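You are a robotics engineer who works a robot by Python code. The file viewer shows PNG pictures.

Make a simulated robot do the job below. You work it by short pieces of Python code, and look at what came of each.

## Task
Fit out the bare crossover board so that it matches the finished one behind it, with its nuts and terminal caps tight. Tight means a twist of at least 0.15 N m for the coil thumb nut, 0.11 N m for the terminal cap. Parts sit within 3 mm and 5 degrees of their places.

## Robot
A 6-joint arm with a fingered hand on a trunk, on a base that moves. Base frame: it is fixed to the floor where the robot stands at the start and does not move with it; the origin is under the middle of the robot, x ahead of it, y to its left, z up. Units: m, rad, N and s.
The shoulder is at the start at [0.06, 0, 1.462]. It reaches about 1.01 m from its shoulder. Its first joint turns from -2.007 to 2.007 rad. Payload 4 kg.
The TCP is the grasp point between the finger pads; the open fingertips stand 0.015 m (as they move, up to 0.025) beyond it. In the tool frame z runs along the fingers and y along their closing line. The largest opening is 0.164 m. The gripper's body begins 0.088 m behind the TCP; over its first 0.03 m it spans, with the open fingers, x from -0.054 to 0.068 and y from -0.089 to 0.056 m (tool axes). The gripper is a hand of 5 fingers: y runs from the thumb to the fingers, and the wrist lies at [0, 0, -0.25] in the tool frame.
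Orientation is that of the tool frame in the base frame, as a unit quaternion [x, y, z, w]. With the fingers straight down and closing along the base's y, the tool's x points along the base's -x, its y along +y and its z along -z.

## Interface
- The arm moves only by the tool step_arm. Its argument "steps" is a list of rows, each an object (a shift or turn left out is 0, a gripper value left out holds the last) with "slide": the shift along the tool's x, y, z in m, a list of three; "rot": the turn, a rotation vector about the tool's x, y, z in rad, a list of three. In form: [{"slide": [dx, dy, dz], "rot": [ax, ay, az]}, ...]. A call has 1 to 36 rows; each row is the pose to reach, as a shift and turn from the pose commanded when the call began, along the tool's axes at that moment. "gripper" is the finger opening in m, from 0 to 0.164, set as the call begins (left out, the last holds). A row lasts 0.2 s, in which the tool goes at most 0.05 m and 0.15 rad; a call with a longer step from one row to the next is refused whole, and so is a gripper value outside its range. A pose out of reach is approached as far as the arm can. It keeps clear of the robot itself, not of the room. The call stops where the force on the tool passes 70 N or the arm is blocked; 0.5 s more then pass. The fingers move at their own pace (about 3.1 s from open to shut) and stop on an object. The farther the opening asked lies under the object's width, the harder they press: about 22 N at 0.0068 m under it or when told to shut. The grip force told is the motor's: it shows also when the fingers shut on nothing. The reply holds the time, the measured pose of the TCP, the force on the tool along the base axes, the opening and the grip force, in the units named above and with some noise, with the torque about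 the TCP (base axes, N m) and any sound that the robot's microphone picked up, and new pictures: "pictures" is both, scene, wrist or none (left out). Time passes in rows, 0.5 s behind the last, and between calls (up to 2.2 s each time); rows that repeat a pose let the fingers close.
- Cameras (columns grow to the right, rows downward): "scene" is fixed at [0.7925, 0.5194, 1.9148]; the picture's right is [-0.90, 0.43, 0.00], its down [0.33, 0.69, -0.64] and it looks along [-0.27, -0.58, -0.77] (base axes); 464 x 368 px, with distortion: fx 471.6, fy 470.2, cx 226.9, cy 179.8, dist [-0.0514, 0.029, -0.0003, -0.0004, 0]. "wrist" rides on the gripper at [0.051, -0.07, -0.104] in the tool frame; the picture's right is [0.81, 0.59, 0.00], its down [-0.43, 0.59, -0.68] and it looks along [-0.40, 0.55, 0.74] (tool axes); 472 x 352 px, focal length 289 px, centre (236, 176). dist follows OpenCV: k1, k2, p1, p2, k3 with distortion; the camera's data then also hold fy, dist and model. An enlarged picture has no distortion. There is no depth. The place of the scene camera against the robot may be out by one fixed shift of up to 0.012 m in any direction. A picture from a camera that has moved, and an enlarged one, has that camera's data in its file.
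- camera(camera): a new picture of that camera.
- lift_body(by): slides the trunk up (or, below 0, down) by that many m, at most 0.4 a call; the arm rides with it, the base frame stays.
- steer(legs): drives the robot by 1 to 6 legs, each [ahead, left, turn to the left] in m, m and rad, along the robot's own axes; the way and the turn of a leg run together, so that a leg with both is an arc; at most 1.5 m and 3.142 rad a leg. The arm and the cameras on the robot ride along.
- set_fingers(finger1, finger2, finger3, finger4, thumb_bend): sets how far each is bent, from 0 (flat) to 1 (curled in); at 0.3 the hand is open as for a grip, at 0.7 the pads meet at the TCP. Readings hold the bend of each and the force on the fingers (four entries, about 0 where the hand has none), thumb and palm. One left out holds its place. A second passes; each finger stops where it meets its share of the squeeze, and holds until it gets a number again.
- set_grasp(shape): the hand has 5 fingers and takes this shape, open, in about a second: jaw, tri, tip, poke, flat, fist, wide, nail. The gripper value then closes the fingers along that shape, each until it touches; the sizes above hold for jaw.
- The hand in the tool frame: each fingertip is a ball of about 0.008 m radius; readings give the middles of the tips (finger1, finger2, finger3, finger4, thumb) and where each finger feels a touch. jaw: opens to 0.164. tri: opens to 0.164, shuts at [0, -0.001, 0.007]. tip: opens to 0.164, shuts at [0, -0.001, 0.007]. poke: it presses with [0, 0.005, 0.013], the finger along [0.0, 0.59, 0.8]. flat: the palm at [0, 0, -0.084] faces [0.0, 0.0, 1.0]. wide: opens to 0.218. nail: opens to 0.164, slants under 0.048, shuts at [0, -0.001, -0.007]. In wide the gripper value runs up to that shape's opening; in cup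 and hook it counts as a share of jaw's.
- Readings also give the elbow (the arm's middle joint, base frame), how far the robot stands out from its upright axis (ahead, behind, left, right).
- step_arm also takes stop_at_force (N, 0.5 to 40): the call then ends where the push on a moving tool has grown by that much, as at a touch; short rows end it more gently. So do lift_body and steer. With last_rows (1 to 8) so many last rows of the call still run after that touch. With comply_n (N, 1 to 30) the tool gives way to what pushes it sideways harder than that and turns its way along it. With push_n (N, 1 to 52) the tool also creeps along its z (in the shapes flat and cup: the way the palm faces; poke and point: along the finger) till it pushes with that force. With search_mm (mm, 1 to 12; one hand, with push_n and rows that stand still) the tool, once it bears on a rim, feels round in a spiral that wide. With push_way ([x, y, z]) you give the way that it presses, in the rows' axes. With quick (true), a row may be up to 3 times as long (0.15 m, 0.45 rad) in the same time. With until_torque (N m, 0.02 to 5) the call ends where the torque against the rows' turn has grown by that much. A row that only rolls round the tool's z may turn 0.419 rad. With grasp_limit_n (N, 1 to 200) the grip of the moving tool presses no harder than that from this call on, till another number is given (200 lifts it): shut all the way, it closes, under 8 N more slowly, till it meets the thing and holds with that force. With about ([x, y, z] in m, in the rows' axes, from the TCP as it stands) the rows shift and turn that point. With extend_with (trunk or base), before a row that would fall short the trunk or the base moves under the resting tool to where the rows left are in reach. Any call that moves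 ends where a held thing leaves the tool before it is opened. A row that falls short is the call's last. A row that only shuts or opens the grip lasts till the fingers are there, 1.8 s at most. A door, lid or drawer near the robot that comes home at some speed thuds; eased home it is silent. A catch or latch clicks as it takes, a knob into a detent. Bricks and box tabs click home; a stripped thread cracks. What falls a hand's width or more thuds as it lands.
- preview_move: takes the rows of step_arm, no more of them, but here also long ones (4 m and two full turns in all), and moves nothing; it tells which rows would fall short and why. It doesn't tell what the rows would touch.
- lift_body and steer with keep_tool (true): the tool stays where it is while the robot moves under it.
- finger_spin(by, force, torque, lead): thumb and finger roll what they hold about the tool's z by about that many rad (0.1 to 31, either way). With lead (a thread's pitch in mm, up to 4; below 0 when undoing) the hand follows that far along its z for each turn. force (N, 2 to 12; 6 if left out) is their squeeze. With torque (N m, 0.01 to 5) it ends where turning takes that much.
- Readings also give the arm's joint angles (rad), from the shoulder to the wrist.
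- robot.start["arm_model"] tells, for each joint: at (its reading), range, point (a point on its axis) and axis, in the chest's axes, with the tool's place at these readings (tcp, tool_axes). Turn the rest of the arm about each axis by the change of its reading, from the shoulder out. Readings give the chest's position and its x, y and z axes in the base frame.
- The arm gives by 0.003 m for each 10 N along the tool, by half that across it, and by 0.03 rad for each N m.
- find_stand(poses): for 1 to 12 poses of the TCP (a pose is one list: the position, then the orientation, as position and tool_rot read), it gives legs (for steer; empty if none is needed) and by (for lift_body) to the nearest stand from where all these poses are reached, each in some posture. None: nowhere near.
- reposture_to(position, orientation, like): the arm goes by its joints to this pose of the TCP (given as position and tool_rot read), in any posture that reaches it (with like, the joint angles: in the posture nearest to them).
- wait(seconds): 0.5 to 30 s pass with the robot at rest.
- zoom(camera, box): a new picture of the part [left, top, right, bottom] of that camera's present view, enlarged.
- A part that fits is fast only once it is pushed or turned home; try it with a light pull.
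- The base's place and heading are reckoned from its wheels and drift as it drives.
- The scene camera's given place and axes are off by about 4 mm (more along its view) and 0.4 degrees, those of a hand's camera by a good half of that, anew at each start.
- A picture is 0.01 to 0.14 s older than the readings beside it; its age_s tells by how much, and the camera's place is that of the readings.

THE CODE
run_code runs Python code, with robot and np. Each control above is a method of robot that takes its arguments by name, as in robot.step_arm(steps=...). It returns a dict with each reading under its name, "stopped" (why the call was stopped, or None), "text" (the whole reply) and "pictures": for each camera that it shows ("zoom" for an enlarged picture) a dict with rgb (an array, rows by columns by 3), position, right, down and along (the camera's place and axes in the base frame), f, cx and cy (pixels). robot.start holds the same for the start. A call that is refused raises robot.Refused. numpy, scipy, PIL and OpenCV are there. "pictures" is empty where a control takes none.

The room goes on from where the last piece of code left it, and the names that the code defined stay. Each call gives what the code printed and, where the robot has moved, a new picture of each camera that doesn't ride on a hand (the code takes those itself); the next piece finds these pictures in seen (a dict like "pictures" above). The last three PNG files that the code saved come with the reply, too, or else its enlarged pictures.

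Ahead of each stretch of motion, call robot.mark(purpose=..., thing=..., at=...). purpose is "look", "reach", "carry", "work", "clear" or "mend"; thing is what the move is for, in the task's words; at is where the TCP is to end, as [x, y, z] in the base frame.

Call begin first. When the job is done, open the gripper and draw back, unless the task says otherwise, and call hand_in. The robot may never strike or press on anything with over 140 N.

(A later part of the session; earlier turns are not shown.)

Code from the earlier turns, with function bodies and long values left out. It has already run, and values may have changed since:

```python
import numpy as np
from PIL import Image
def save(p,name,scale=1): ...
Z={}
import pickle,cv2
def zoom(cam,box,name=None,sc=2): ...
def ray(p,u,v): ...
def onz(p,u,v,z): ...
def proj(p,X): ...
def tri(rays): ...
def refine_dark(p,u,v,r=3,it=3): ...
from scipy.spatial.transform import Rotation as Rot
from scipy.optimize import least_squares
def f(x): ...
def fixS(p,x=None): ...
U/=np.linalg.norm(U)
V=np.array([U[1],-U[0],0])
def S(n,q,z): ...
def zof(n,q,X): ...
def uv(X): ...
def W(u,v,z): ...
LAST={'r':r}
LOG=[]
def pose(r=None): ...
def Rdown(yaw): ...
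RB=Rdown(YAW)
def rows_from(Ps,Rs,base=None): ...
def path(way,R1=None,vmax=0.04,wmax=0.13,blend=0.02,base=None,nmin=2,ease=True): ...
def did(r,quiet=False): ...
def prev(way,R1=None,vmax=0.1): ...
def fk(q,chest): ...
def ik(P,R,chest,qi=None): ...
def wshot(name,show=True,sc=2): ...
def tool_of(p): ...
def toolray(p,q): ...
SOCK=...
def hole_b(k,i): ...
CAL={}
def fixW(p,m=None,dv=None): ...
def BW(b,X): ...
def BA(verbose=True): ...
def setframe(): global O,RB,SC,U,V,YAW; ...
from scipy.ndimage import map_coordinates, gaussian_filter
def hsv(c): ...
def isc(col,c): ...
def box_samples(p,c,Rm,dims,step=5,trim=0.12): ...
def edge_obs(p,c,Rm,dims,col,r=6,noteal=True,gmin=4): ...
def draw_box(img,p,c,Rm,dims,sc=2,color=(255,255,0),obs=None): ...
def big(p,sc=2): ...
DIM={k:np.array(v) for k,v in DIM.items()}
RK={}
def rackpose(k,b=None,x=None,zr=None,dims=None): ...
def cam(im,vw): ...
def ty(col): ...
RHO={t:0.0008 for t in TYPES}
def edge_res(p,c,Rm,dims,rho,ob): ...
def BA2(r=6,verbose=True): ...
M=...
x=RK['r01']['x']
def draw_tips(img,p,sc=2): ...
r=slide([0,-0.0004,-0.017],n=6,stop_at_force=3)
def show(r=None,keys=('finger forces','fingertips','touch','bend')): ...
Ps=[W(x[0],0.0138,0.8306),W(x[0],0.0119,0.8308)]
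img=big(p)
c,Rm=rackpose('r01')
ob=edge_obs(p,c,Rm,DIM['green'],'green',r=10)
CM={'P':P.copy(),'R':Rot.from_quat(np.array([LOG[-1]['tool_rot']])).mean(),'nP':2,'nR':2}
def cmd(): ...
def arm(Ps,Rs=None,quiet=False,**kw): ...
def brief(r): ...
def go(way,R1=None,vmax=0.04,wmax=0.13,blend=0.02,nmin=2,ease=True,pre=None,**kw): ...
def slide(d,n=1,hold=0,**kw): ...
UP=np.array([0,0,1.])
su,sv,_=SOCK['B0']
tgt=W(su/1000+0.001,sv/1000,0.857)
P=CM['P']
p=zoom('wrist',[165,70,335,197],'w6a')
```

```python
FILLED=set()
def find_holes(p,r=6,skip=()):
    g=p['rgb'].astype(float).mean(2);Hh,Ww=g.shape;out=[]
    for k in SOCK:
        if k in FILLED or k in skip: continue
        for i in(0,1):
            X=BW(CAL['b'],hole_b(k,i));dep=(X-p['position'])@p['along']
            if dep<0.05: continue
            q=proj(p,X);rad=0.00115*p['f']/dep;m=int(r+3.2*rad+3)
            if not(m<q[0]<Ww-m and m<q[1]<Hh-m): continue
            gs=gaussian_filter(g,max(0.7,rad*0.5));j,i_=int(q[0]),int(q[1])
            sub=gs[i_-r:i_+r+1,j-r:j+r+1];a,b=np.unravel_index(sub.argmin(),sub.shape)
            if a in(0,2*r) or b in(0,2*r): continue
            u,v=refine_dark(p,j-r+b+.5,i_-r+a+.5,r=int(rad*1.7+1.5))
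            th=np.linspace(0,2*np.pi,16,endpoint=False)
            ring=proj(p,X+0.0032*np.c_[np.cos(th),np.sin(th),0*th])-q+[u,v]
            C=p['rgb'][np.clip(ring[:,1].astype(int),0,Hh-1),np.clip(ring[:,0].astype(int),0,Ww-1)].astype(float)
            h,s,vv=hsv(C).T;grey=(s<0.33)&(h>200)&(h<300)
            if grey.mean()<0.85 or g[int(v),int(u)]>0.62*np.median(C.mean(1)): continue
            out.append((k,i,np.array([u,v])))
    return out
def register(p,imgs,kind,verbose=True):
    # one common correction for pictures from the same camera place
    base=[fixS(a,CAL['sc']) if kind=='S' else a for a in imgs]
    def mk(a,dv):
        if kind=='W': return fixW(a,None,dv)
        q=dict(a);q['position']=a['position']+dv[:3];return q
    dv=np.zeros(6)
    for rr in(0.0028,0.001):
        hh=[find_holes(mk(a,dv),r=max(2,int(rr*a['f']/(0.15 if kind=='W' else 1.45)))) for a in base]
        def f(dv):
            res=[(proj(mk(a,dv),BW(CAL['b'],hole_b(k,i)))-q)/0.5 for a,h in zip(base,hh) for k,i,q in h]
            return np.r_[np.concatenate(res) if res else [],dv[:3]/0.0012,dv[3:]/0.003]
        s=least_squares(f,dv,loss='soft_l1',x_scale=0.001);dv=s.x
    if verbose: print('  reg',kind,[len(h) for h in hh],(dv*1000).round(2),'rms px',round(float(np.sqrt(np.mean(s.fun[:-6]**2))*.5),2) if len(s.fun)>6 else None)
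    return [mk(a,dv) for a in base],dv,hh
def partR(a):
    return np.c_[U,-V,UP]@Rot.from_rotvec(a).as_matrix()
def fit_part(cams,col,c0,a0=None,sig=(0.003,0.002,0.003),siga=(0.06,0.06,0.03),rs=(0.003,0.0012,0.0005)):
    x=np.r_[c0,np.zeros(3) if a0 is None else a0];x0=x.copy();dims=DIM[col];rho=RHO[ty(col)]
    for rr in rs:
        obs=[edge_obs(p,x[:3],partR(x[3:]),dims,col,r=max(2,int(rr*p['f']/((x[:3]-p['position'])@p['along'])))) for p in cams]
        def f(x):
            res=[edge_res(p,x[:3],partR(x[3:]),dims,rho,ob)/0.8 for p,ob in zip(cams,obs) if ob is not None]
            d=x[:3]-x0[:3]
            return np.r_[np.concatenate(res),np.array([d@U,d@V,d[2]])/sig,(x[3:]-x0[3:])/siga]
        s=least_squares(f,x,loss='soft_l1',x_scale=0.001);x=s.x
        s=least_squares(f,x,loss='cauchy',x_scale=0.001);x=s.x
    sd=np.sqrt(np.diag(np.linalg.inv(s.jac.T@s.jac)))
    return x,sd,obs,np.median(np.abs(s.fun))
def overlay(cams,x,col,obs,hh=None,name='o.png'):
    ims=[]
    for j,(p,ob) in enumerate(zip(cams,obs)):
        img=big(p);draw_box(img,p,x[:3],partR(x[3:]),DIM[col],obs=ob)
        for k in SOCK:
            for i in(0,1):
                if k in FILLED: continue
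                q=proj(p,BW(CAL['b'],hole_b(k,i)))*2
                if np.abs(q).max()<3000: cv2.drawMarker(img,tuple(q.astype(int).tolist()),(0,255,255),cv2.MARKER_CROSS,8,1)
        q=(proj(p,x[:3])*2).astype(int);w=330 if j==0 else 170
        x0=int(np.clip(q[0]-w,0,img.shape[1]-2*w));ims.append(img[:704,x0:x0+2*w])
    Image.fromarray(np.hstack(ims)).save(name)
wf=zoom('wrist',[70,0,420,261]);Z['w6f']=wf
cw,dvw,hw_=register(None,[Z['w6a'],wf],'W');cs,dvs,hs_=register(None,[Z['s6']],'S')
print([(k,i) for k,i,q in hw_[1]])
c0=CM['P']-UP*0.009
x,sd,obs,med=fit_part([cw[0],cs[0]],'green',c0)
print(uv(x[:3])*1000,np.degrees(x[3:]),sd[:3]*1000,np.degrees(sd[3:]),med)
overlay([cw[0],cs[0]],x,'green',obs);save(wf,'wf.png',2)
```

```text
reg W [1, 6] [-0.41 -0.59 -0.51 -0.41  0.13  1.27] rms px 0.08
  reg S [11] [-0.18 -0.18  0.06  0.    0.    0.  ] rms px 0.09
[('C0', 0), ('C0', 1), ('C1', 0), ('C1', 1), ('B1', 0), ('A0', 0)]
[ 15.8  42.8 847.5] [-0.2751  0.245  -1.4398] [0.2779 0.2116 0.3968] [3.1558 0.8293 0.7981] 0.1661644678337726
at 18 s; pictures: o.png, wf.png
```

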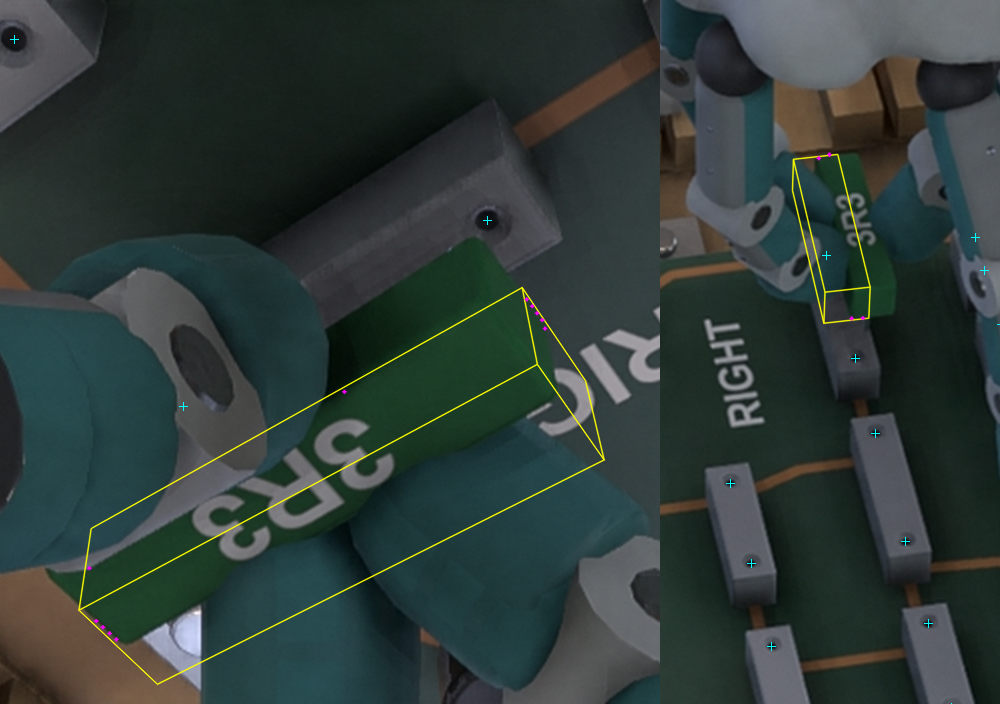

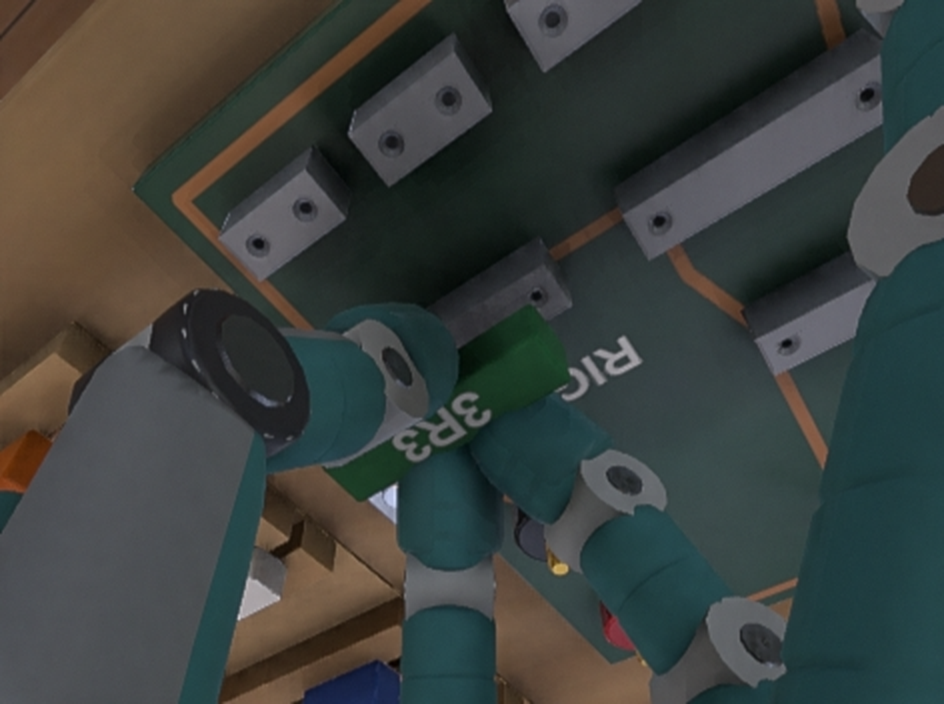

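```python
x,sd,obs,med=fit_part([cw[0],cs[0]],'green',W(0.016,0.038,0.847),rs=(0.003,0.002,0.001,0.0005))
print(uv(x[:3])*1000,np.degrees(x[3:]),sd[:3]*1000,np.degrees(sd[3:]),med)
overlay([cw[0],cs[0]],x,'green',obs)
p=zoom('scene',[228,140,252,168],'s6z')
```

```text
[ 15.8  36.6 847.3] [-2.412   0.9563  0.8692] [0.0763 0.0638 0.1378] [1.2856 0.3699 0.2624] 0.19190778911527762
at 18 s; pictures: o.png, s6z.png
```

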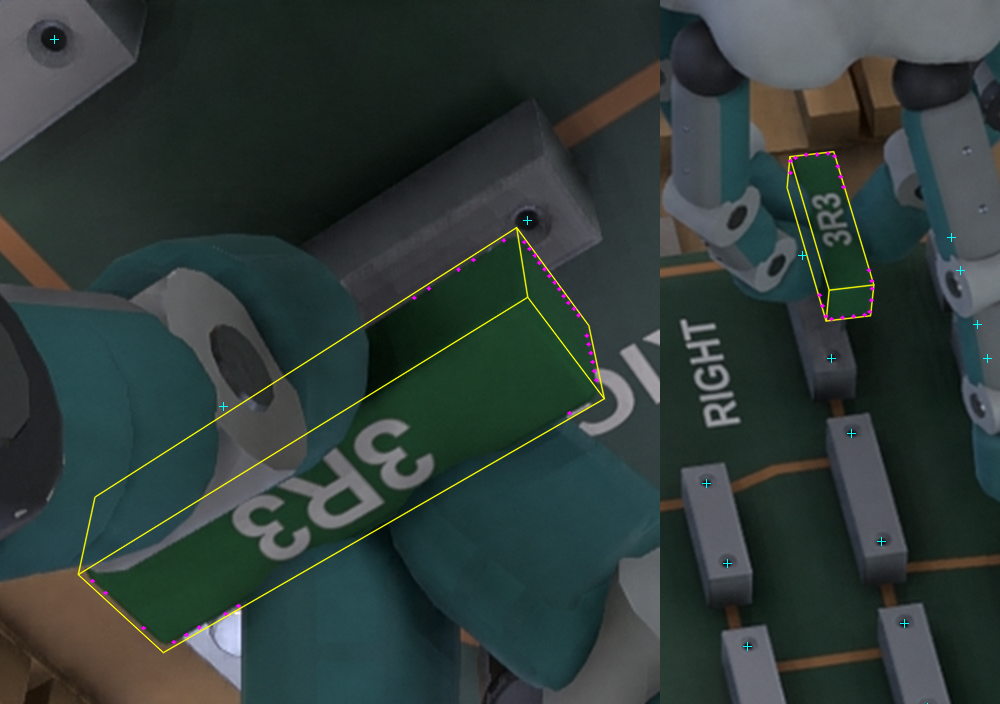

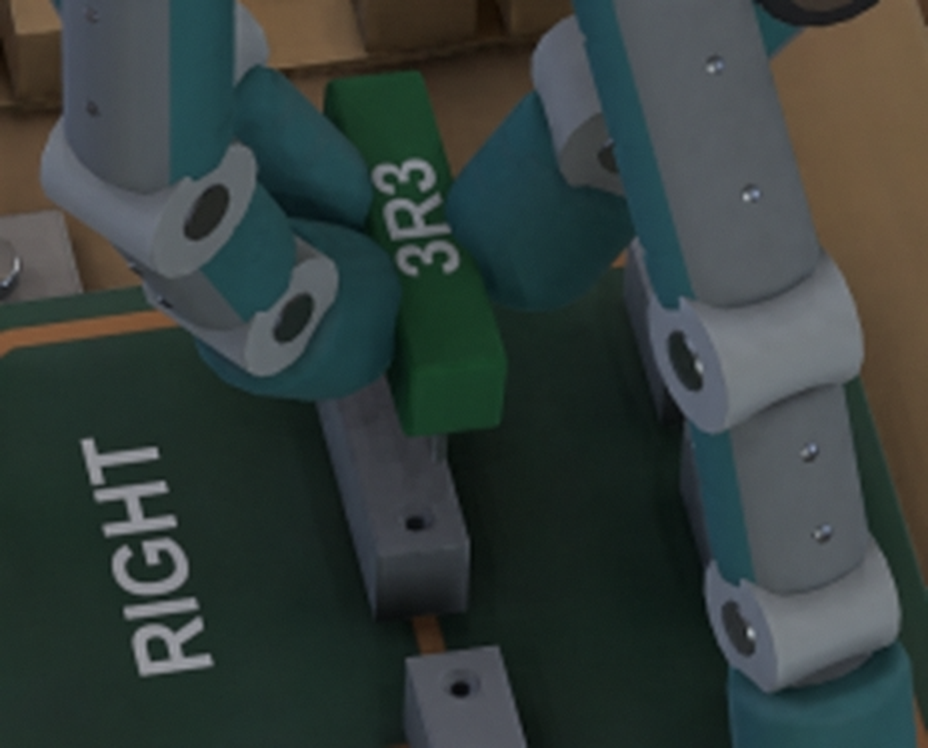

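```python
ps=fixS(Z['s6z'],CAL['sc']);ps['position']=ps['position']+dvs[:3]
print('hole',proj(ps,BW(CAL['b'],hole_b('B0',1)))*2)
for Lp in(0.005,0.007,0.008,0.009,0.010):
    X=x[:3]+partR(x[3:])@np.array([0.01875,0,-0.006-Lp]);print(Lp,uv(X)*1000,proj(ps,X)*2,proj(cw[0],X)*2)
im=Image.fromarray(Z['w6a']['rgb']).crop((240,95,320,155)).resize((960,720),Image.BICUBIC)
a=np.array(im).astype(float);Image.fromarray(np.clip(a*2.2,0,255).astype(np.uint8)).save('t.png')
im=Image.fromarray(Z['s6z']['rgb']).crop((170,190,270,280)).resize((900,810),Image.BICUBIC)
a=np.array(im).astype(float);Image.fromarray(np.clip(a*2.2,0,255).astype(np.uint8)).save('t2.png')
```

```text
hole [415.3637 526.404 ]
0.005 [ 34.3  36.8 835.9] [440.4243 434.3634] [547.8673 280.2399]
0.007 [ 34.3  36.9 833.9] [439.2385 445.8789] [546.4261 269.4043]
0.008 [ 34.3  36.9 832.9] [438.6465 451.6276] [545.7168 264.0717]
0.009 [ 34.3  37.  832. ] [438.0552 457.3703] [545.0149 258.7948]
0.01 [ 34.3  37.  831. ] [437.4645 463.107 ] [544.3204 253.5726]
at 18 s; pictures: t.png, t2.png
```

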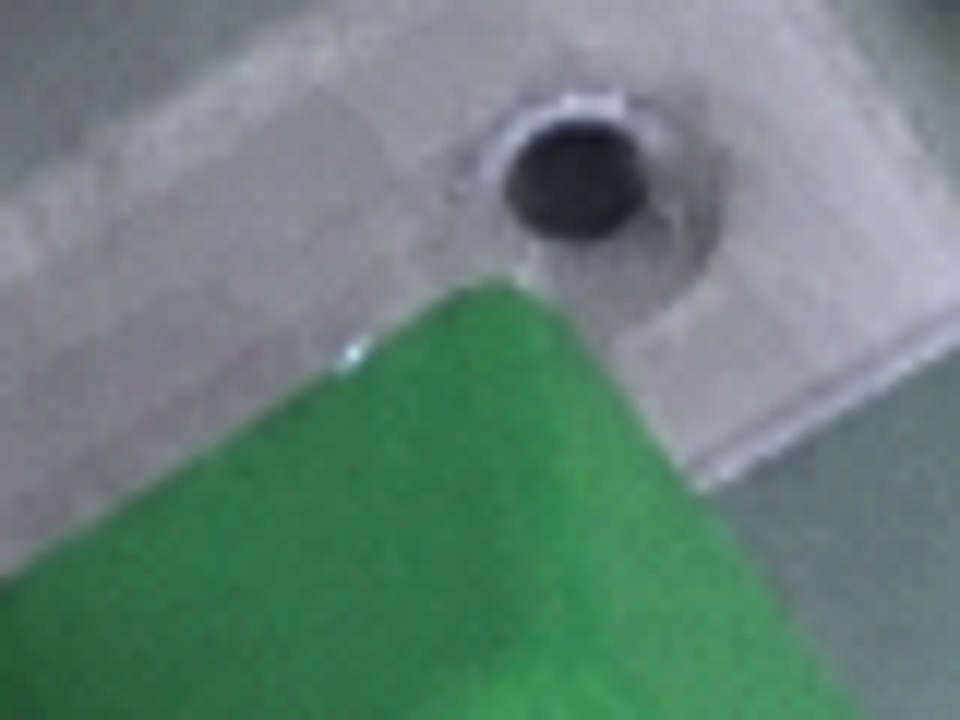

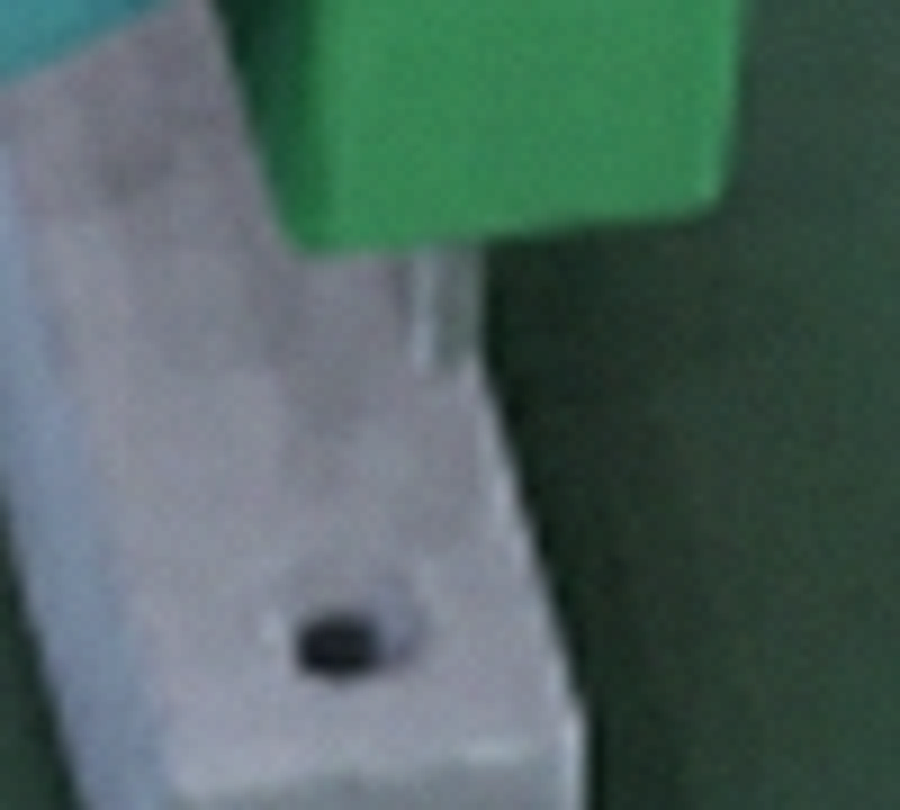

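```python
ZS=0.0007 # socket top over the hole marks
PIN=0.009
def align_target(x,col,k,gap,roll_gain=0.6):
    a=x[3:];Rp=partR(a);want=np.array([a[0]*(1-roll_gain),0,0])
    dR=Rot.from_matrix(partR(want)@Rp.T)
    tip=x[:3]+Rp@np.array([0,0,-DIM[col][2]/2-PIN])
    goal=BW(CAL['b'],np.array([SOCK[k][0]/1000,SOCK[k][1]/1000,ZS+gap]))
    return goal+dR.apply(CM['P']-tip),dR*CM['R']
def measure(col,c0,a0=None,name='o.png',rs=(0.003,0.002,0.001,0.0005),verbose=True):
    wa=zoom('wrist',[160,65,340,199]);wf=zoom('wrist',[70,0,420,261])
    q=proj(fixS(robot.start['pictures']['scene'],CAL['sc']),c0-UP*0.012)
    sa=zoom('scene',[int(q[0])-38,int(q[1])-28,int(q[0])+39,int(q[1])+34])
    cw,dvw,_=register(None,[wa,wf],'W',verbose);cs,dvs,_=register(None,[sa],'S',verbose)
    x,sd,obs,med=fit_part([cw[0],cs[0]],col,c0,a0,rs=rs)
    tip=x[:3]+partR(x[3:])@np.array([0,0,-DIM[col][2]/2-PIN])
    print('  part',(uv(x[:3])*1000).round(1),'tip',(uv(tip)*1000).round(1),'deg',np.degrees(x[3:]).round(2),'sd',(sd[:3]*1000).round(2),np.degrees(sd[3:]).round(1),'n',[0 if o is None else len(o[0]) for o in obs],'med',round(med,2),'rel',(np.array(uv(x[:3])-uv(CM['P']))*1000).round(1))
    overlay([cw[0],cs[0]],x,col,obs,name=name);M.update(cw=cw,cs=cs,dvw=dvw,x=x,obs=obs)
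    return x
M={}
x[3]=np.radians(-2.0)
Pt,Rt=align_target(x,'green','B0',0.002)
rel=x[:3]-CM['P']
go([Pt],Rt,nmin=3);show()
x=measure('green',CM['P']+rel)
```

```text
t 19.1 uvz [ 22.7  41.6 851.4] cmd [ 21.   42.8 850.8] rot [ 1.04  1.09 -0.76] F [-1.0, 0.0, 0.4] M [0.0, -0.03, -0.01] w 0.0101 gf 17.8
    finger forces [0.1, 11.0, 8.8, 0.0, 18.2, 0.0]
    fingertips [[0.0889, -0.0287, 0.0045], [0.0069, 0.0098, 0.0072], [-0.0067, 0.0096, 0.006], [-0.0894, -0.0294, 0.0041], [-0.0004, -0.0117, 0.0059]]
    touch [None, [0.0057, 0.0052, 0.0064], [-0.0073, 0.0052, 0.0054], None, [0.0006, -0.0068, 0.0056]]
    bend [0.27, 0.68, 0.68, 0.27, 0.67]
  reg W [1, 7] [-0.42 -0.66 -0.34 -0.21 -0.22  1.26] rms px 0.07
  reg S [9] [-0.16 -0.14  0.18  0.    0.    0.  ] rms px 0.08
  part [ 19.2  41.2 842.1] tip [ 18.9  41.5 827.2] deg [-1.34  0.91 -0.06] sd [0.08 0.07 0.15] [1.  0.4 0.2] n [41, 20] med 0.21 rel [-1.8 -1.6 -8.7]
at 19 s; pictures: scene, o.png
```

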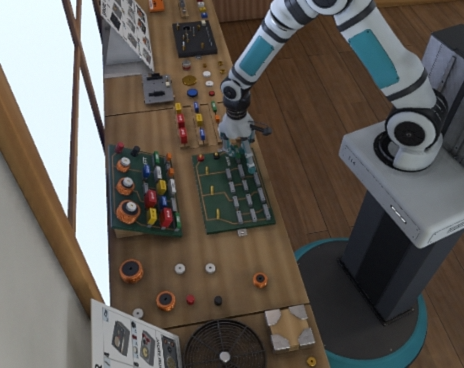

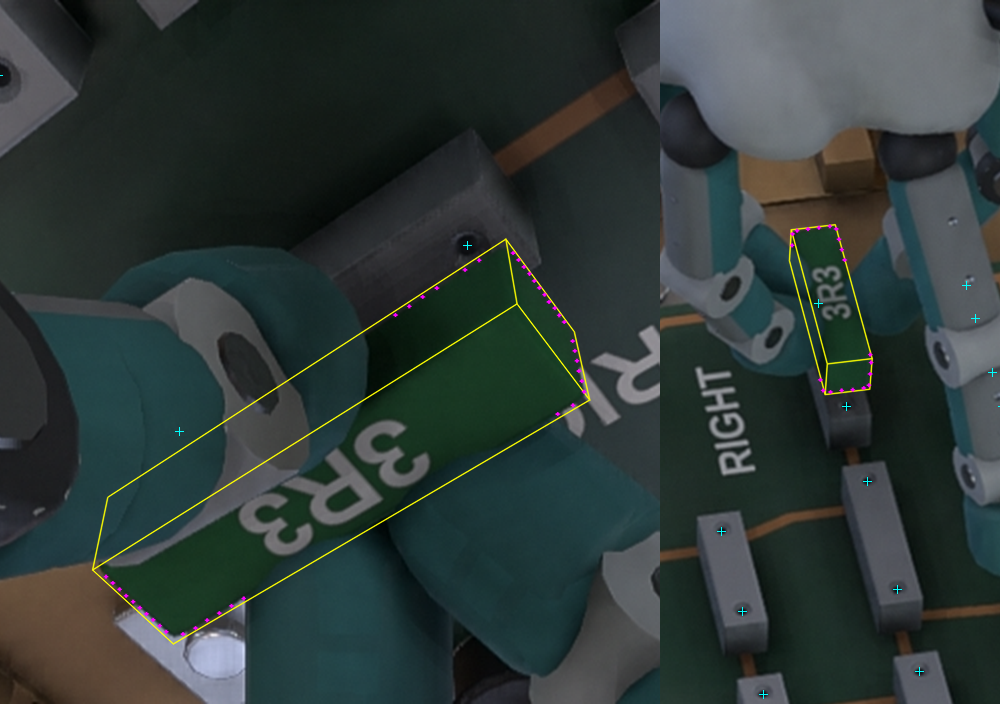

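```python
CAMR=np.array([[0.8080,0.5892,0.0],[-0.4330,0.5940,-0.6780],[-0.3995,0.5478,0.7351]]).T
u_,s_,vt_=np.linalg.svd(CAMR);CAMR=u_@vt_
CAMP=np.array([0.0512,-0.0700,-0.1043])
def tl(p):
    P,Rt=tool_of(p);e=(Rot.from_matrix(Rt)*RB.inv()).as_rotvec()
    return (uv(P)*1000).round(1),np.degrees([e@U,e@V,e[2]]).round(2)
for n in('w3a','w4a','w5a','w6a'): print(n,tl(Z[n]))
print('w6 reg',tl(cw[0]))
print('now reg',tl(M['cw'][0]))
for i in range(3):
    p=robot.camera(camera='wrist')['pictures']['wrist'];print(tl(p),p['age_s'])
for L in LOG[2:]:
    q=np.array(L['joint angles']);Cm=np.array(L['chest axes']).T
    p,Mx=fk(q,np.zeros(3));print(L['clock'],(uv(np.array(L['position']))*1000).round(1),(uv(np.array(L['chest position'])+Cm@p)*1000).round(1),q,L['chest position'])
```

```text
w3a (array([-162.1,   11.2,  885.5]), array([ 0.15, -0.23,  0.33]))
w4a (array([-158.5,   12.5,  844.5]), array([-0.16, -0.12, -0.02]))
w5a (array([-158.5,    8.7,  831. ]), array([ 0.3 , -0.05, -0.03]))
w6a (array([ 17.8,  38.1, 856.9]), array([-0.06,  0.46,  0.26]))
w6 reg (array([ 17.4,  36.3, 856.3]), array([0.16, 0.35, 0.42]))
now reg (array([ 20.9,  41.3, 851.3]), array([ 1.29,  0.97, -0.58]))
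(array([ 21.3,  43.1, 851.7]), array([ 1.09,  1.07, -0.75])) 0.095
(array([ 21.3,  43.1, 851.7]), array([ 1.09,  1.07, -0.75])) 0.095
(array([ 21.3,  43.1, 851.7]), array([ 1.09,  1.07, -0.75])) 0.095
10.4 [-162.1   10.2  884.2] [-159.7   10.8  885.1] [ 1.239  0.787  0.     1.639 -0.005  0.712 -0.979] [0.0008, -0.0013, 1.1931]
11.6 [-159.5   12.2  844. ] [-156.7   11.6  844. ] [ 1.237  0.866  0.     1.625  0.003  0.646 -0.977] [0.0008, -0.0012, 1.1931]
13.6 [-159.9   15.1  829.2] [-157.7   12.6  830.2] [ 1.237  0.897  0.     1.611  0.005  0.627 -0.977] [0.0007, -0.0011, 1.1931]
14.3 [-158.1    9.9  830.3] [-156.4    9.9  831.1] [ 1.237  0.894  0.     1.614 -0.005  0.635 -0.97 ] [0.0007, -0.0012, 1.1931]
15.6 [-158.3   10.   830.4] [-156.4    9.9  831. ] [ 1.237  0.894  0.     1.614 -0.005  0.635 -0.97 ] [0.0007, -0.0012, 1.1931]
18.2 [ 17.2  39.5 857.4] [ 17.4  37.3 859.2] [ 0.974  0.642  0.     2.04   0.012  0.459 -0.726] [0.0002, -0.0015, 1.1948]
19.1 [ 22.7  41.6 851.4] [ 20.9  42.5 853.7] [ 0.96   0.667  0.     2.012  0.007  0.485 -0.691] [0.0003, -0.0015, 1.1948]
at 19 s; pictures: none, as the robot has not moved
```

```python
rel=x[:3]-CM['P']
CM['nP']=1
Pc=CM['P'].copy()
slide([-0.0009,-0.0014,-0.0022],n=2,hold=1)
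x=measure('green',x[:3]+(-0.0009*U-0.0014*V-0.0022*UP),x[3:]*0.5)
print(tl(M['cw'][0]))
```

```text
t 20.1 uvz [ 19.8  40.6 850.4] cmd [ 19.9  41.  849.5] rot [ 1.04  1.09 -0.76] F [0.1, 1.0, 0.2] M [-0.04, -0.01, 0.01] w 0.0101 gf 18.1
  reg W [2, 7] [-0.33 -1.42 -1.66 -0.78  0.12  0.78] rms px 0.08
  reg S [9] [-0.17 -0.16  0.15  0.    0.    0.  ] rms px 0.08
  part [ 17.8  39.7 840.1] tip [ 17.7  39.9 825.2] deg [-0.92  0.51  0.08] sd [0.08 0.07 0.14] [1.1 0.4 0.2] n [38, 20] med 0.15 rel [-2.1 -1.3 -9.4]
(array([ 19.4,  39.9, 849.2]), array([ 1.21,  1.04, -0.61]))
at 20 s; pictures: scene, o.png
```

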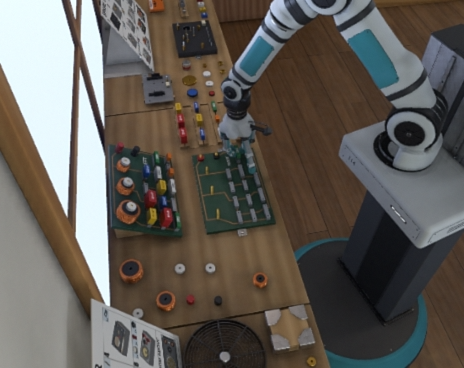

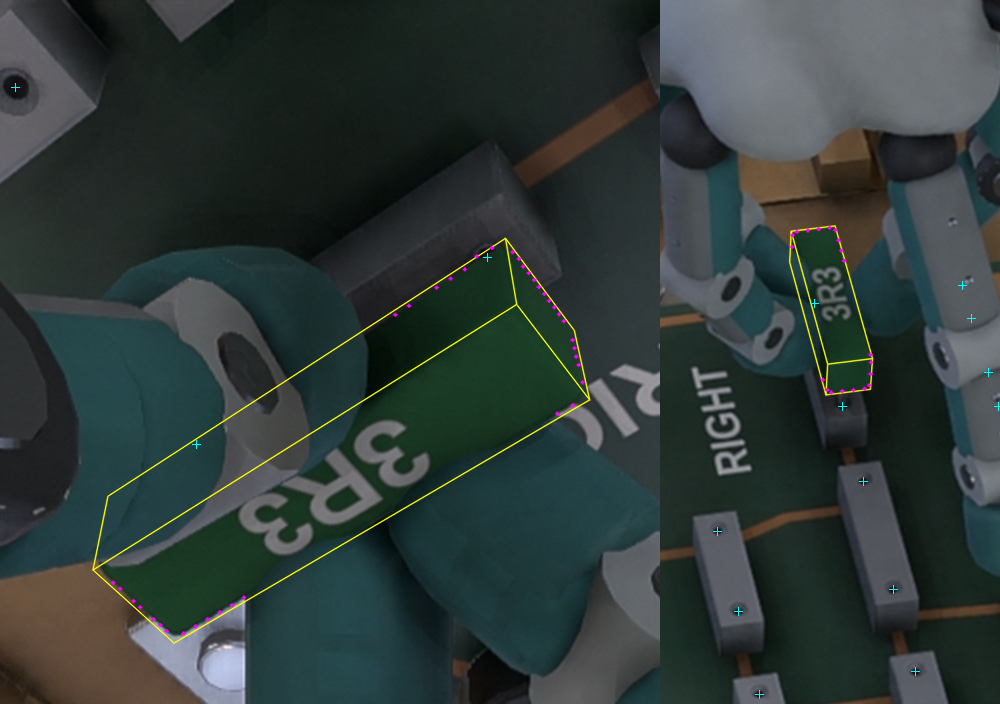

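```python
robot.mark(purpose='work',thing='3R3 resistor',at=list(CM['P']-UP*0.0103))
r=slide([0.0002,0,-0.013],n=6,stop_at_force=8);show()
x=measure('green',x[:3]+(CM['P']-M['cw'][0]['position']*0-tool_of(M['cw'][0])[0])*[0,0,1],x[3:]*0.5)
print(tl(M['cw'][0]))
```

```text
t 21.8 uvz [ 20.4  43.3 842.5] cmd [ 20.4  43.3 842.5] rot [ 1.04  1.09 -0.76] F [-0.3, 1.2, -0.3] M [-0.03, -0.03, 0.0] w 0.0109 gf 18.0
    stopped in row 6: the force on the tool changed by as much as was asked; the commanded pose now lies on the row's line, as far along as the tool got
    finger forces [0.1, 11.7, 9.3, 0.0, 19.6, 0.1]
    fingertips [[0.0889, -0.0287, 0.0045], [0.0071, 0.009, 0.006], [-0.0067, 0.0096, 0.006], [-0.0894, -0.0294, 0.0041], [-0.0007, -0.0135, 0.006]]
    touch [None, [0.0064, 0.0041, 0.0063], [-0.0072, 0.0051, 0.0061], None, [0.0, -0.008, 0.0049]]
    bend [0.27, 0.68, 0.69, 0.27, 0.67]
  reg W [1, 5] [ 1.02 -1.19 -1.16 -0.36  0.22 -0.07] rms px 0.1
  reg S [7] [-0.14 -0.1   0.23  0.    0.    0.  ] rms px 0.07
  part [ 18.   39.8 833.9] tip [ 17.9  40.1 819. ] deg [-1.11  0.41  0.28] sd [0.08 0.07 0.15] [1.1 0.4 0.2] n [37, 21] med 0.14 rel [-2.4 -3.5 -8.6]
(array([ 19.6,  40.5, 842.8]), array([ 1.23,  1.04, -0.61]))
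at 22 s; pictures: scene, o.png
```

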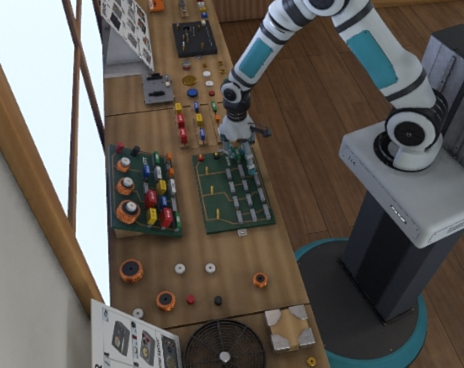

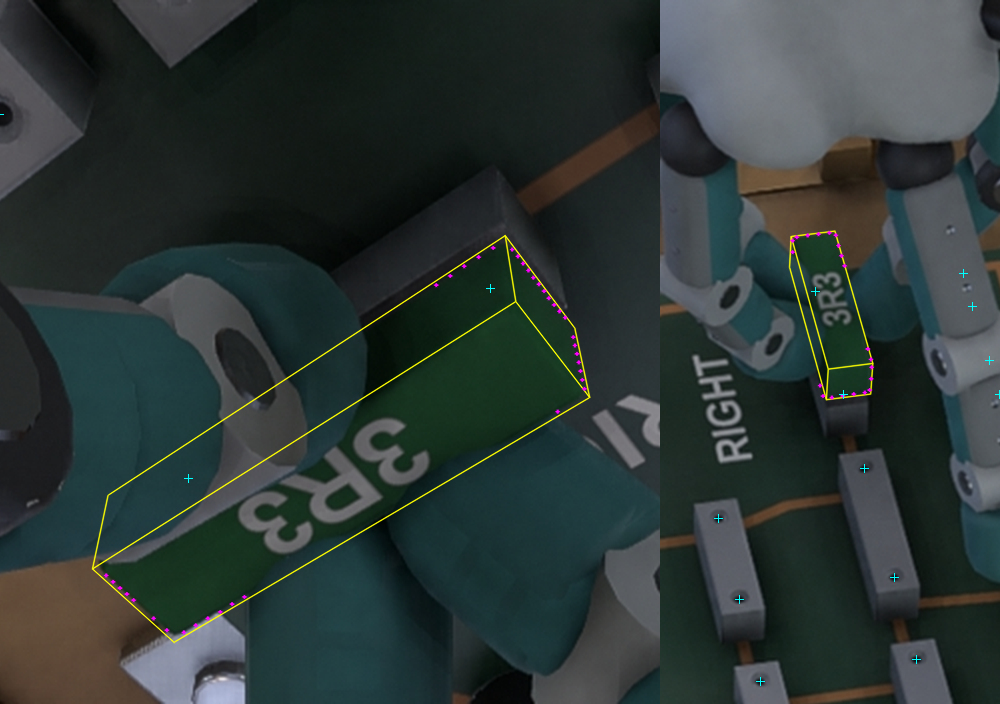

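```python
r=arm([CM['P']]*6,push_n=15);show()
x=measure('green',x[:3]-UP*0.003,x[3:]*0.5)
print(tl(M['cw'][0]))
```

```text
t 23.1 uvz [ 20.1  42.7 838.9] cmd [ 20.1  42.7 838.9] rot [ 0.88  1.11 -0.76] F [-0.62, 0.68, 9.24] M [0.02, 0.05, -0.01] w 0.0113 gf 17.2
    heard: snap
    finger forces [0.0, 13.3, 10.3, 0.0, 23.4, 0.0]
    fingertips [[0.0889, -0.0287, 0.0045], [0.0071, 0.009, 0.006], [-0.0072, 0.0085, 0.0053], [-0.0894, -0.0294, 0.0041], [-0.0007, -0.0135, 0.006]]
    touch [None, [0.0076, 0.0038, 0.0059], [-0.0071, 0.0035, 0.0045], None, [-0.0005, -0.0084, 0.006]]
    bend [0.27, 0.69, 0.69, 0.27, 0.67]
  reg W [1, 5] [-0.83  0.2  -0.78 -0.26  0.37  0.51] rms px 0.04
  reg S [7] [-0.16 -0.12  0.18  0.    0.    0.  ] rms px 0.09
  part [ 17.9  40.  830.2] tip [ 17.9  40.3 815.3] deg [-0.95  0.1   0.03] sd [0.07 0.08 0.15] [1.2 0.4 0.3] n [33, 21] med 0.17 rel [-2.2 -2.7 -8.7]
(array([ 19.3,  41. , 837.7]), array([ 1.12,  0.96, -0.63]))
at 23 s; pictures: scene, o.png
```

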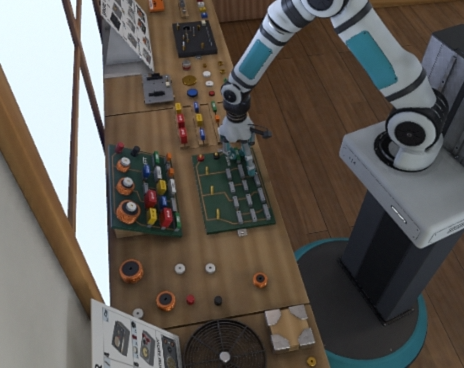

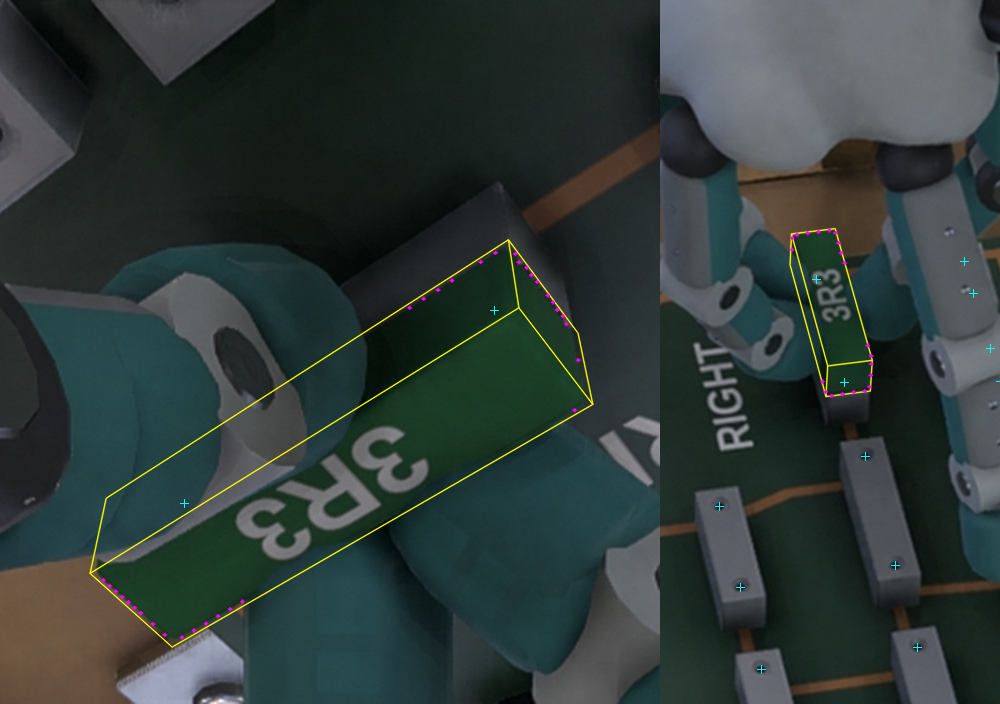

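```python
print(LAST['r']['ft_force'])
fz=LAST['r']['ft_force'][2]
CM['P']=CM['P']-UP*fz*0.0003
r=slide([0,0,(fz+4)*0.0003],n=2,hold=2);print(r['ft_force'])
x=measure('green',x[:3],x[3:]*0.5)
print(tl(M['cw'][0]))
```

```text
[-1.7, 0.9, 14.5]
t 24.0 uvz [ 18.6  42.1 838.6] cmd [ 20.1  42.7 840.1] rot [ 0.97  1.18 -0.85] F [-1.2, -0.94, 2.96] M [-0.03, 0.04, -0.03] w 0.0113 gf 17.9
[-1.0, -1.5, 2.8]
  reg W [1, 5] [-0.1  -1.12 -0.74 -0.29  0.52  0.66] rms px 0.13
  reg S [7] [-0.15 -0.11  0.22  0.    0.    0.  ] rms px 0.09
  part [ 17.9  40.  830.2] tip [ 17.9  40.3 815.3] deg [-1.16 -0.04  0.03] sd [0.07 0.08 0.15] [1.2 0.4 0.2] n [32, 21] med 0.14 rel [-2.2 -2.7 -9.9]
(array([ 19.4,  40.9, 838.6]), array([ 1.23,  1.08, -0.63]))
at 24 s; pictures: scene, o.png
```

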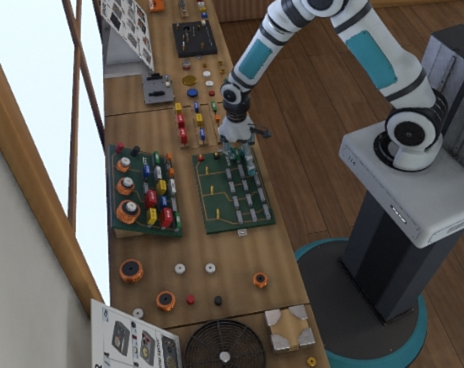

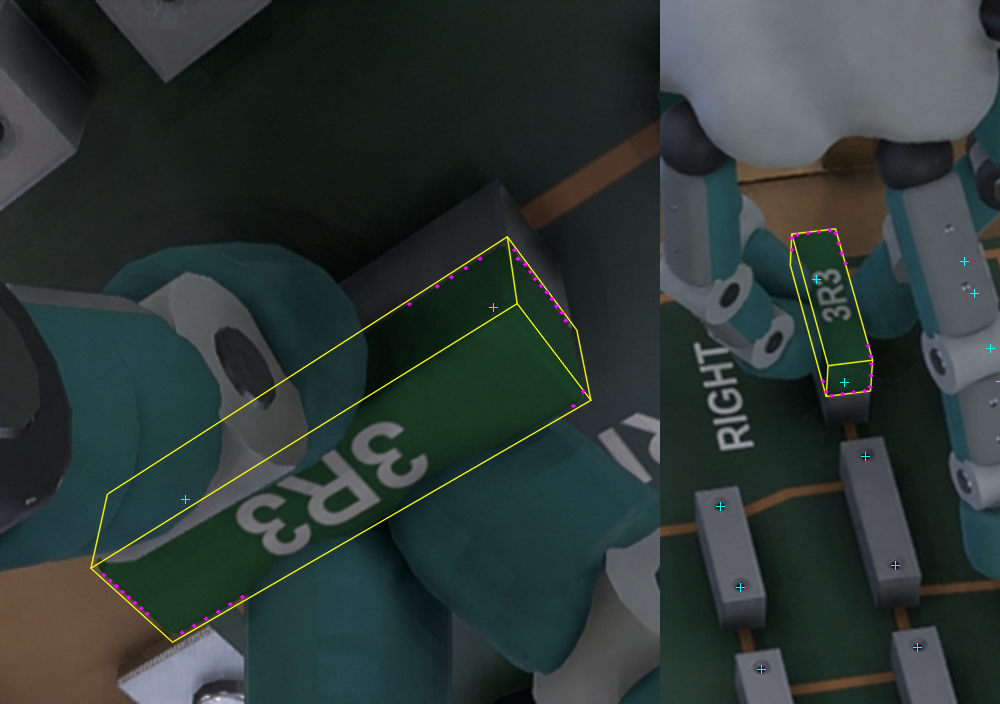

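```python
zt=0.8018
for n,q,h in[('green peg',(630,68),0.003),('red wheel',(482,98),0.008),('blue wheel',(300,92),0.018),('white gear',(458,10),0.008),('plate corner',(130,168),0.015)]:
    print(n,uv(S('c',q,zt+h)))
r=slide([0,0,0.0033],n=1,hold=2);print(r['ft_force'])
x=measure('green',x[:3],x[3:]*0.5)
```

```text
green peg [-0.3282  0.0034  0.8048]
red wheel [-0.3146  0.0648  0.8098]
blue wheel [-0.3188  0.1354  0.8198]
white gear [-0.3698  0.0653  0.8098]
plate corner [-0.2896  0.2052  0.8168]
t 24.7 uvz [ 20.   41.1 839.5] cmd [ 20.1  42.7 843.4] rot [ 0.97  1.18 -0.85] F [-1.2, -2.98, -4.29] M [-0.01, -0.03, -0.01] w 0.011 gf 17.6
[0.7, -2.8, -4.4]
  reg W [1, 6] [-0.1  -0.56 -0.43  0.68 -0.17 -0.17] rms px 0.69
  reg S [7] [-0.14 -0.1   0.22  0.    0.    0.  ] rms px 0.1
  part [ 17.9  40.  830.2] tip [ 17.9  40.3 815.3] deg [-1.18  0.    0.01] sd [0.07 0.08 0.15] [1.2 0.4 0.2] n [34, 21] med 0.14 rel [ -2.2  -2.7 -13.2]
at 25 s; pictures: scene, o.png
```

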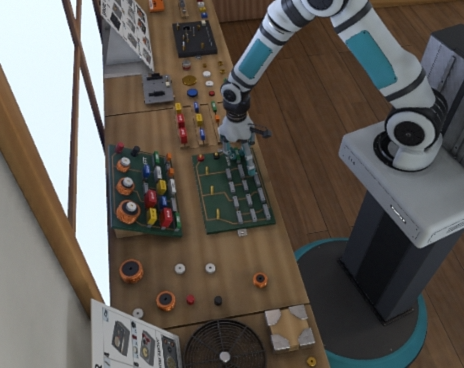

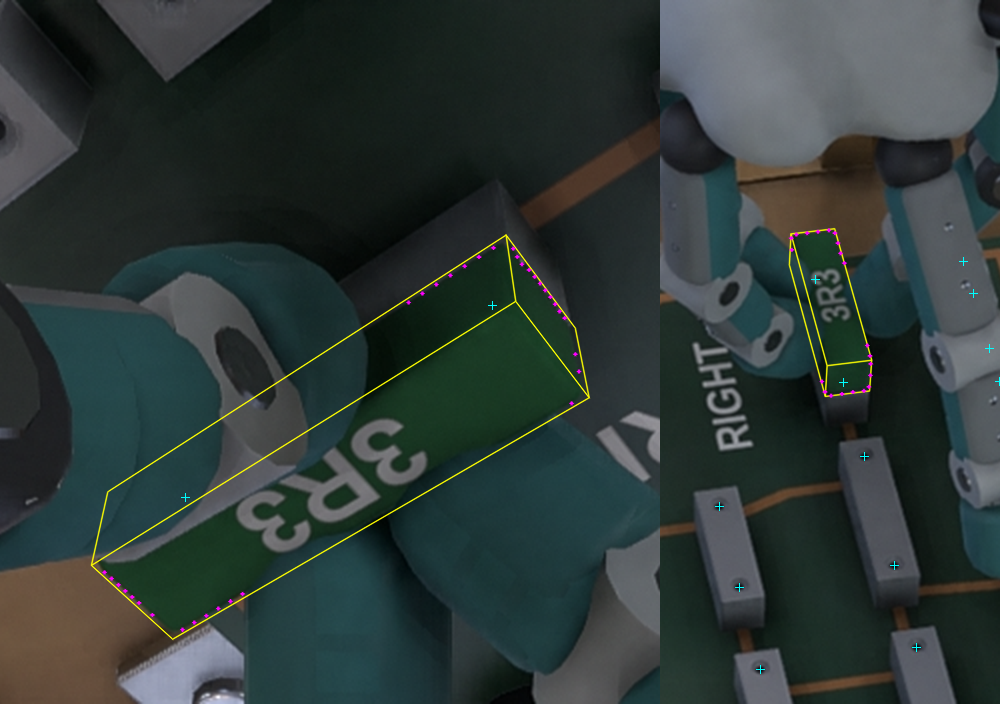

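```python
FILLED.add('B0');GONE={'r01'}
OPEN={'green':0.023,'white':0.023,'orange':0.023,'blue':0.023,'yellow':0.028,'red':0.031}
ABOVE={'green':0.0043,'white':0.0043,'orange':0.0025,'blue':0.0035,'yellow':0.0025,'red':0.001}
NAME={'green':'3R3 resistor','white':'8R2 resistor','orange':'orange part','blue':'2.2 uF capacitor','yellow':'4.7 uF capacitor','red':'10 uF capacitor'}
VOFF=np.array([0.0005,0.0014,0.0004]) # reading minus camera-derived TCP, board frame
def B3(d): return d[0]*U+d[1]*V+d[2]*UP
def grasp_pt(k):
    c,_=rackpose(k);col=RK[k]['col'];return c+UP*(DIM[col][2]/2+ABOVE[col])
def release(col):
    robot.mark(purpose='clear',thing=NAME[col],at=list(CM['P']))
    arm([CM['P']],gripper=OPEN[col])
def to_rack(k,R1=None,zsafe=0.872,hover=0.015,dv=0):
    col=RK[k]['col'];G=grasp_pt(k)+B3(VOFF)+V*dv;P=CM['P']
    robot.mark(purpose='reach',thing=NAME[col],at=list(G))
    a=P.copy();a[2]=max(zsafe,P[2]+0.022);b=G.copy();b[2]=max(zsafe,G[2]+hover+0.012)
    Ps,Rs=path([a,b,G+UP*hover],RB if R1 is None else R1,0.04,0.13,0.02,base=(P+UP*0.008,CM['R']))
    kw={} if abs(LAST['r']['grip_width']-OPEN[col])<0.002 else dict(gripper=OPEN[col])
    arm([P+UP*0.008]+list(Ps)+[Ps[-1]],[CM['R']]+Rs+[Rs[-1]],**kw)
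def look_rack(k,name='o.png'):
    wa=zoom('wrist',[160,55,340,189]);wf=zoom('wrist',[70,0,420,261]);dv=np.zeros(6)
    for rr in(0.003,0.0015,0.0006):
        EO=[]
        for a in(wa,wf):
            p=fixW(a,None,dv)
            for j in RK:
                if j in GONE or (a is wa and j!=k): continue
                c,Rm=rackpose(j);col=RK[j]['col'];dep=(c-p['position'])@p['along']
                if dep<0.06: continue
                ob=edge_obs(p,c,Rm,DIM[col],col,r=max(2,int(rr*p['f']/dep)))
                if ob is not None and len(ob[0])>=6: EO.append((a,c,Rm,col,ob))
        def f(dv): return np.r_[np.concatenate([edge_res(fixW(a,None,dv),c,Rm,DIM[col],RHO[ty(col)],ob) for a,c,Rm,col,ob in EO]),dv[:3]/0.001,dv[3:]/0.002]
        dv=least_squares(f,dv,loss='soft_l1',x_scale=0.001).x
    s=least_squares(f,dv,loss='cauchy',x_scale=0.001);dv=s.x
    p=fixW(wf,None,dv);img=big(p)
    for j in RK:
        if j not in GONE:
            c,Rm=rackpose(j)
            if (c-p['position'])@p['along']>0.06: draw_box(img,p,c,Rm,DIM[RK[j]['col']])
    for a,c,Rm,col,ob in EO:
        if a is wf:
            for q in ob[1]: cv2.circle(img,(int(q[0]*2),int(q[1]*2)),2,(255,0,255),-1)
    Image.fromarray(img).save(name)
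    Pv,Rv=tool_of(p)
    print('  vis TCP',tl(p),'to go',(np.array([(grasp_pt(k)-Pv)@a for a in(U,V,UP)])*1000).round(1),'dv',(dv*1000).round(1),'n',sum(len(e[4][0]) for e in EO),'med',np.median(np.abs(s.fun)).round(2))
    return Pv,Rot.from_matrix(Rv)
release('green');show(keys=('fingertips','bend'))
CM['P']=CM['P']+B3([0,0,0])
to_rack('r00');show(keys=('fingertips','bend'))
Pv,Rv=look_rack('r00')
```

```text
t 27.1 uvz [ 20.5  41.  839.6] cmd [ 20.3  41.9 841.5] rot [ 0.97  1.18 -0.85] F [-0.01, -1.02, 0.12] M [0.04, -0.01, 0.0] w 0.0238 gf 0.0
    fingertips [[0.1066, -0.0351, -0.0056], [0.0128, 0.0162, 0.0055], [-0.0109, 0.0159, 0.0068], [-0.1074, -0.0347, -0.0051], [0.0001, -0.0201, 0.0058]]
    bend [0.1, 0.64, 0.64, 0.1, 0.64]
t 29.7 uvz [-227.8   11.3  843.9] cmd [-227.3   11.5  845.2] rot [-0.14  0.18  0.14] F [0.2, 0.1, 0.5] M [0.02, 0.01, -0.03] w 0.0238 gf 0.0
    fingertips [[0.1091, -0.0355, -0.0064], [0.0128, 0.0162, 0.0055], [-0.0109, 0.0159, 0.0068], [-0.113, -0.0367, -0.0112], [0.0001, -0.0201, 0.0058]]
    bend [0.07, 0.64, 0.65, 0.0, 0.64]
  vis TCP (array([-228.3,   10.1,  843.9]), array([0.  , 0.07, 0.42])) to go [  0.7   0.  -13.4] dv [ 0.5 -0.9 -1.9 -0.5 -1.6  1.3] n 142 med 0.18
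at 30 s; pictures: scene, o.png
```

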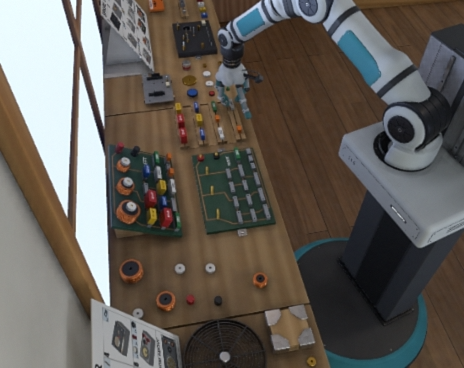

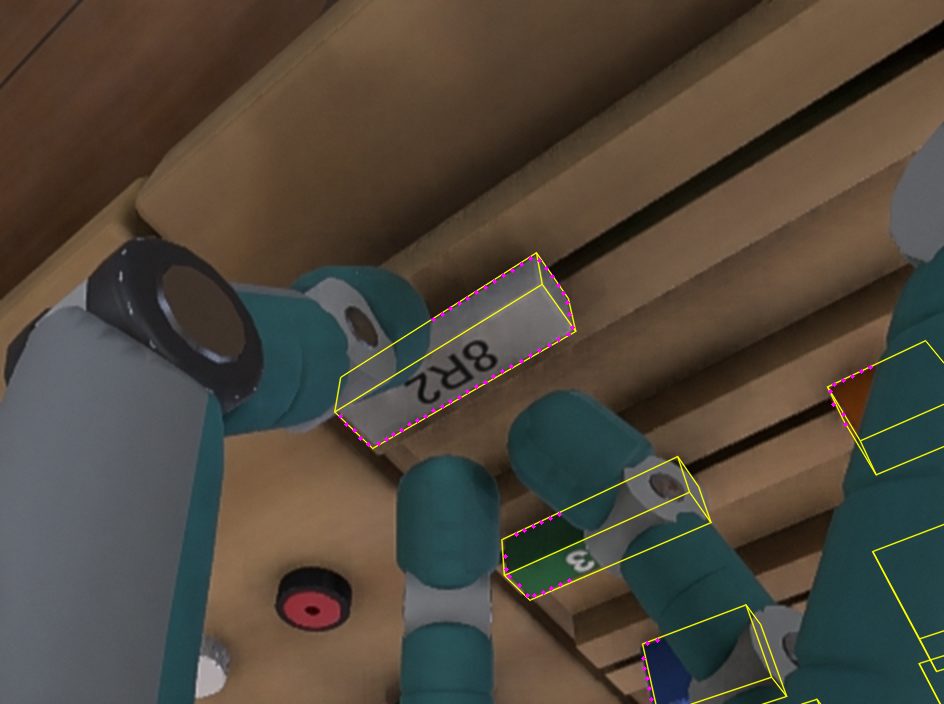

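```python
def descend(k,Pv,dv=0.0005):
    D=grasp_pt(k)+V*dv-Pv;P=CM['P'];Dl=D*[1,1,0]
    arm([P+Dl+UP*D[2]*0.25,P+Dl+UP*D[2]*0.75,P+D])
descend('r00',Pv)
arm([CM['P']],gripper=0.004);show()
p=zoom('scene',[200,75,265,130],'t')
```

```text
t 30.8 uvz [-228.    10.7  832.3] cmd [-226.9   11.6  832. ] rot [-0.14  0.18  0.14] F [-0.5, 0.0, -0.1] M [0.01, -0.01, -0.02] w 0.0238 gf 0.1
t 32.1 uvz [-227.6   12.   832. ] cmd [-227.1   11.7  832. ] rot [-0.14  0.18  0.14] F [-0.12, -0.17, 0.29] M [0.03, -0.01, 0.0] w 0.0127 gf 17.7
    finger forces [0.0, 9.5, 9.6, 0.0, 14.4, 0.1]
    fingertips [[0.101, -0.0325, -0.0016], [0.0072, 0.0099, 0.005], [-0.0057, 0.0091, 0.0047], [-0.1036, -0.0343, -0.0027], [0.0, -0.0122, 0.0047]]
    touch [None, [0.0049, 0.0056, 0.006], [-0.005, 0.0057, 0.0069], None, [0.0008, -0.0074, 0.0047]]
    bend [0.16, 0.69, 0.69, 0.14, 0.67]
at 32 s; pictures: scene, t.png
```

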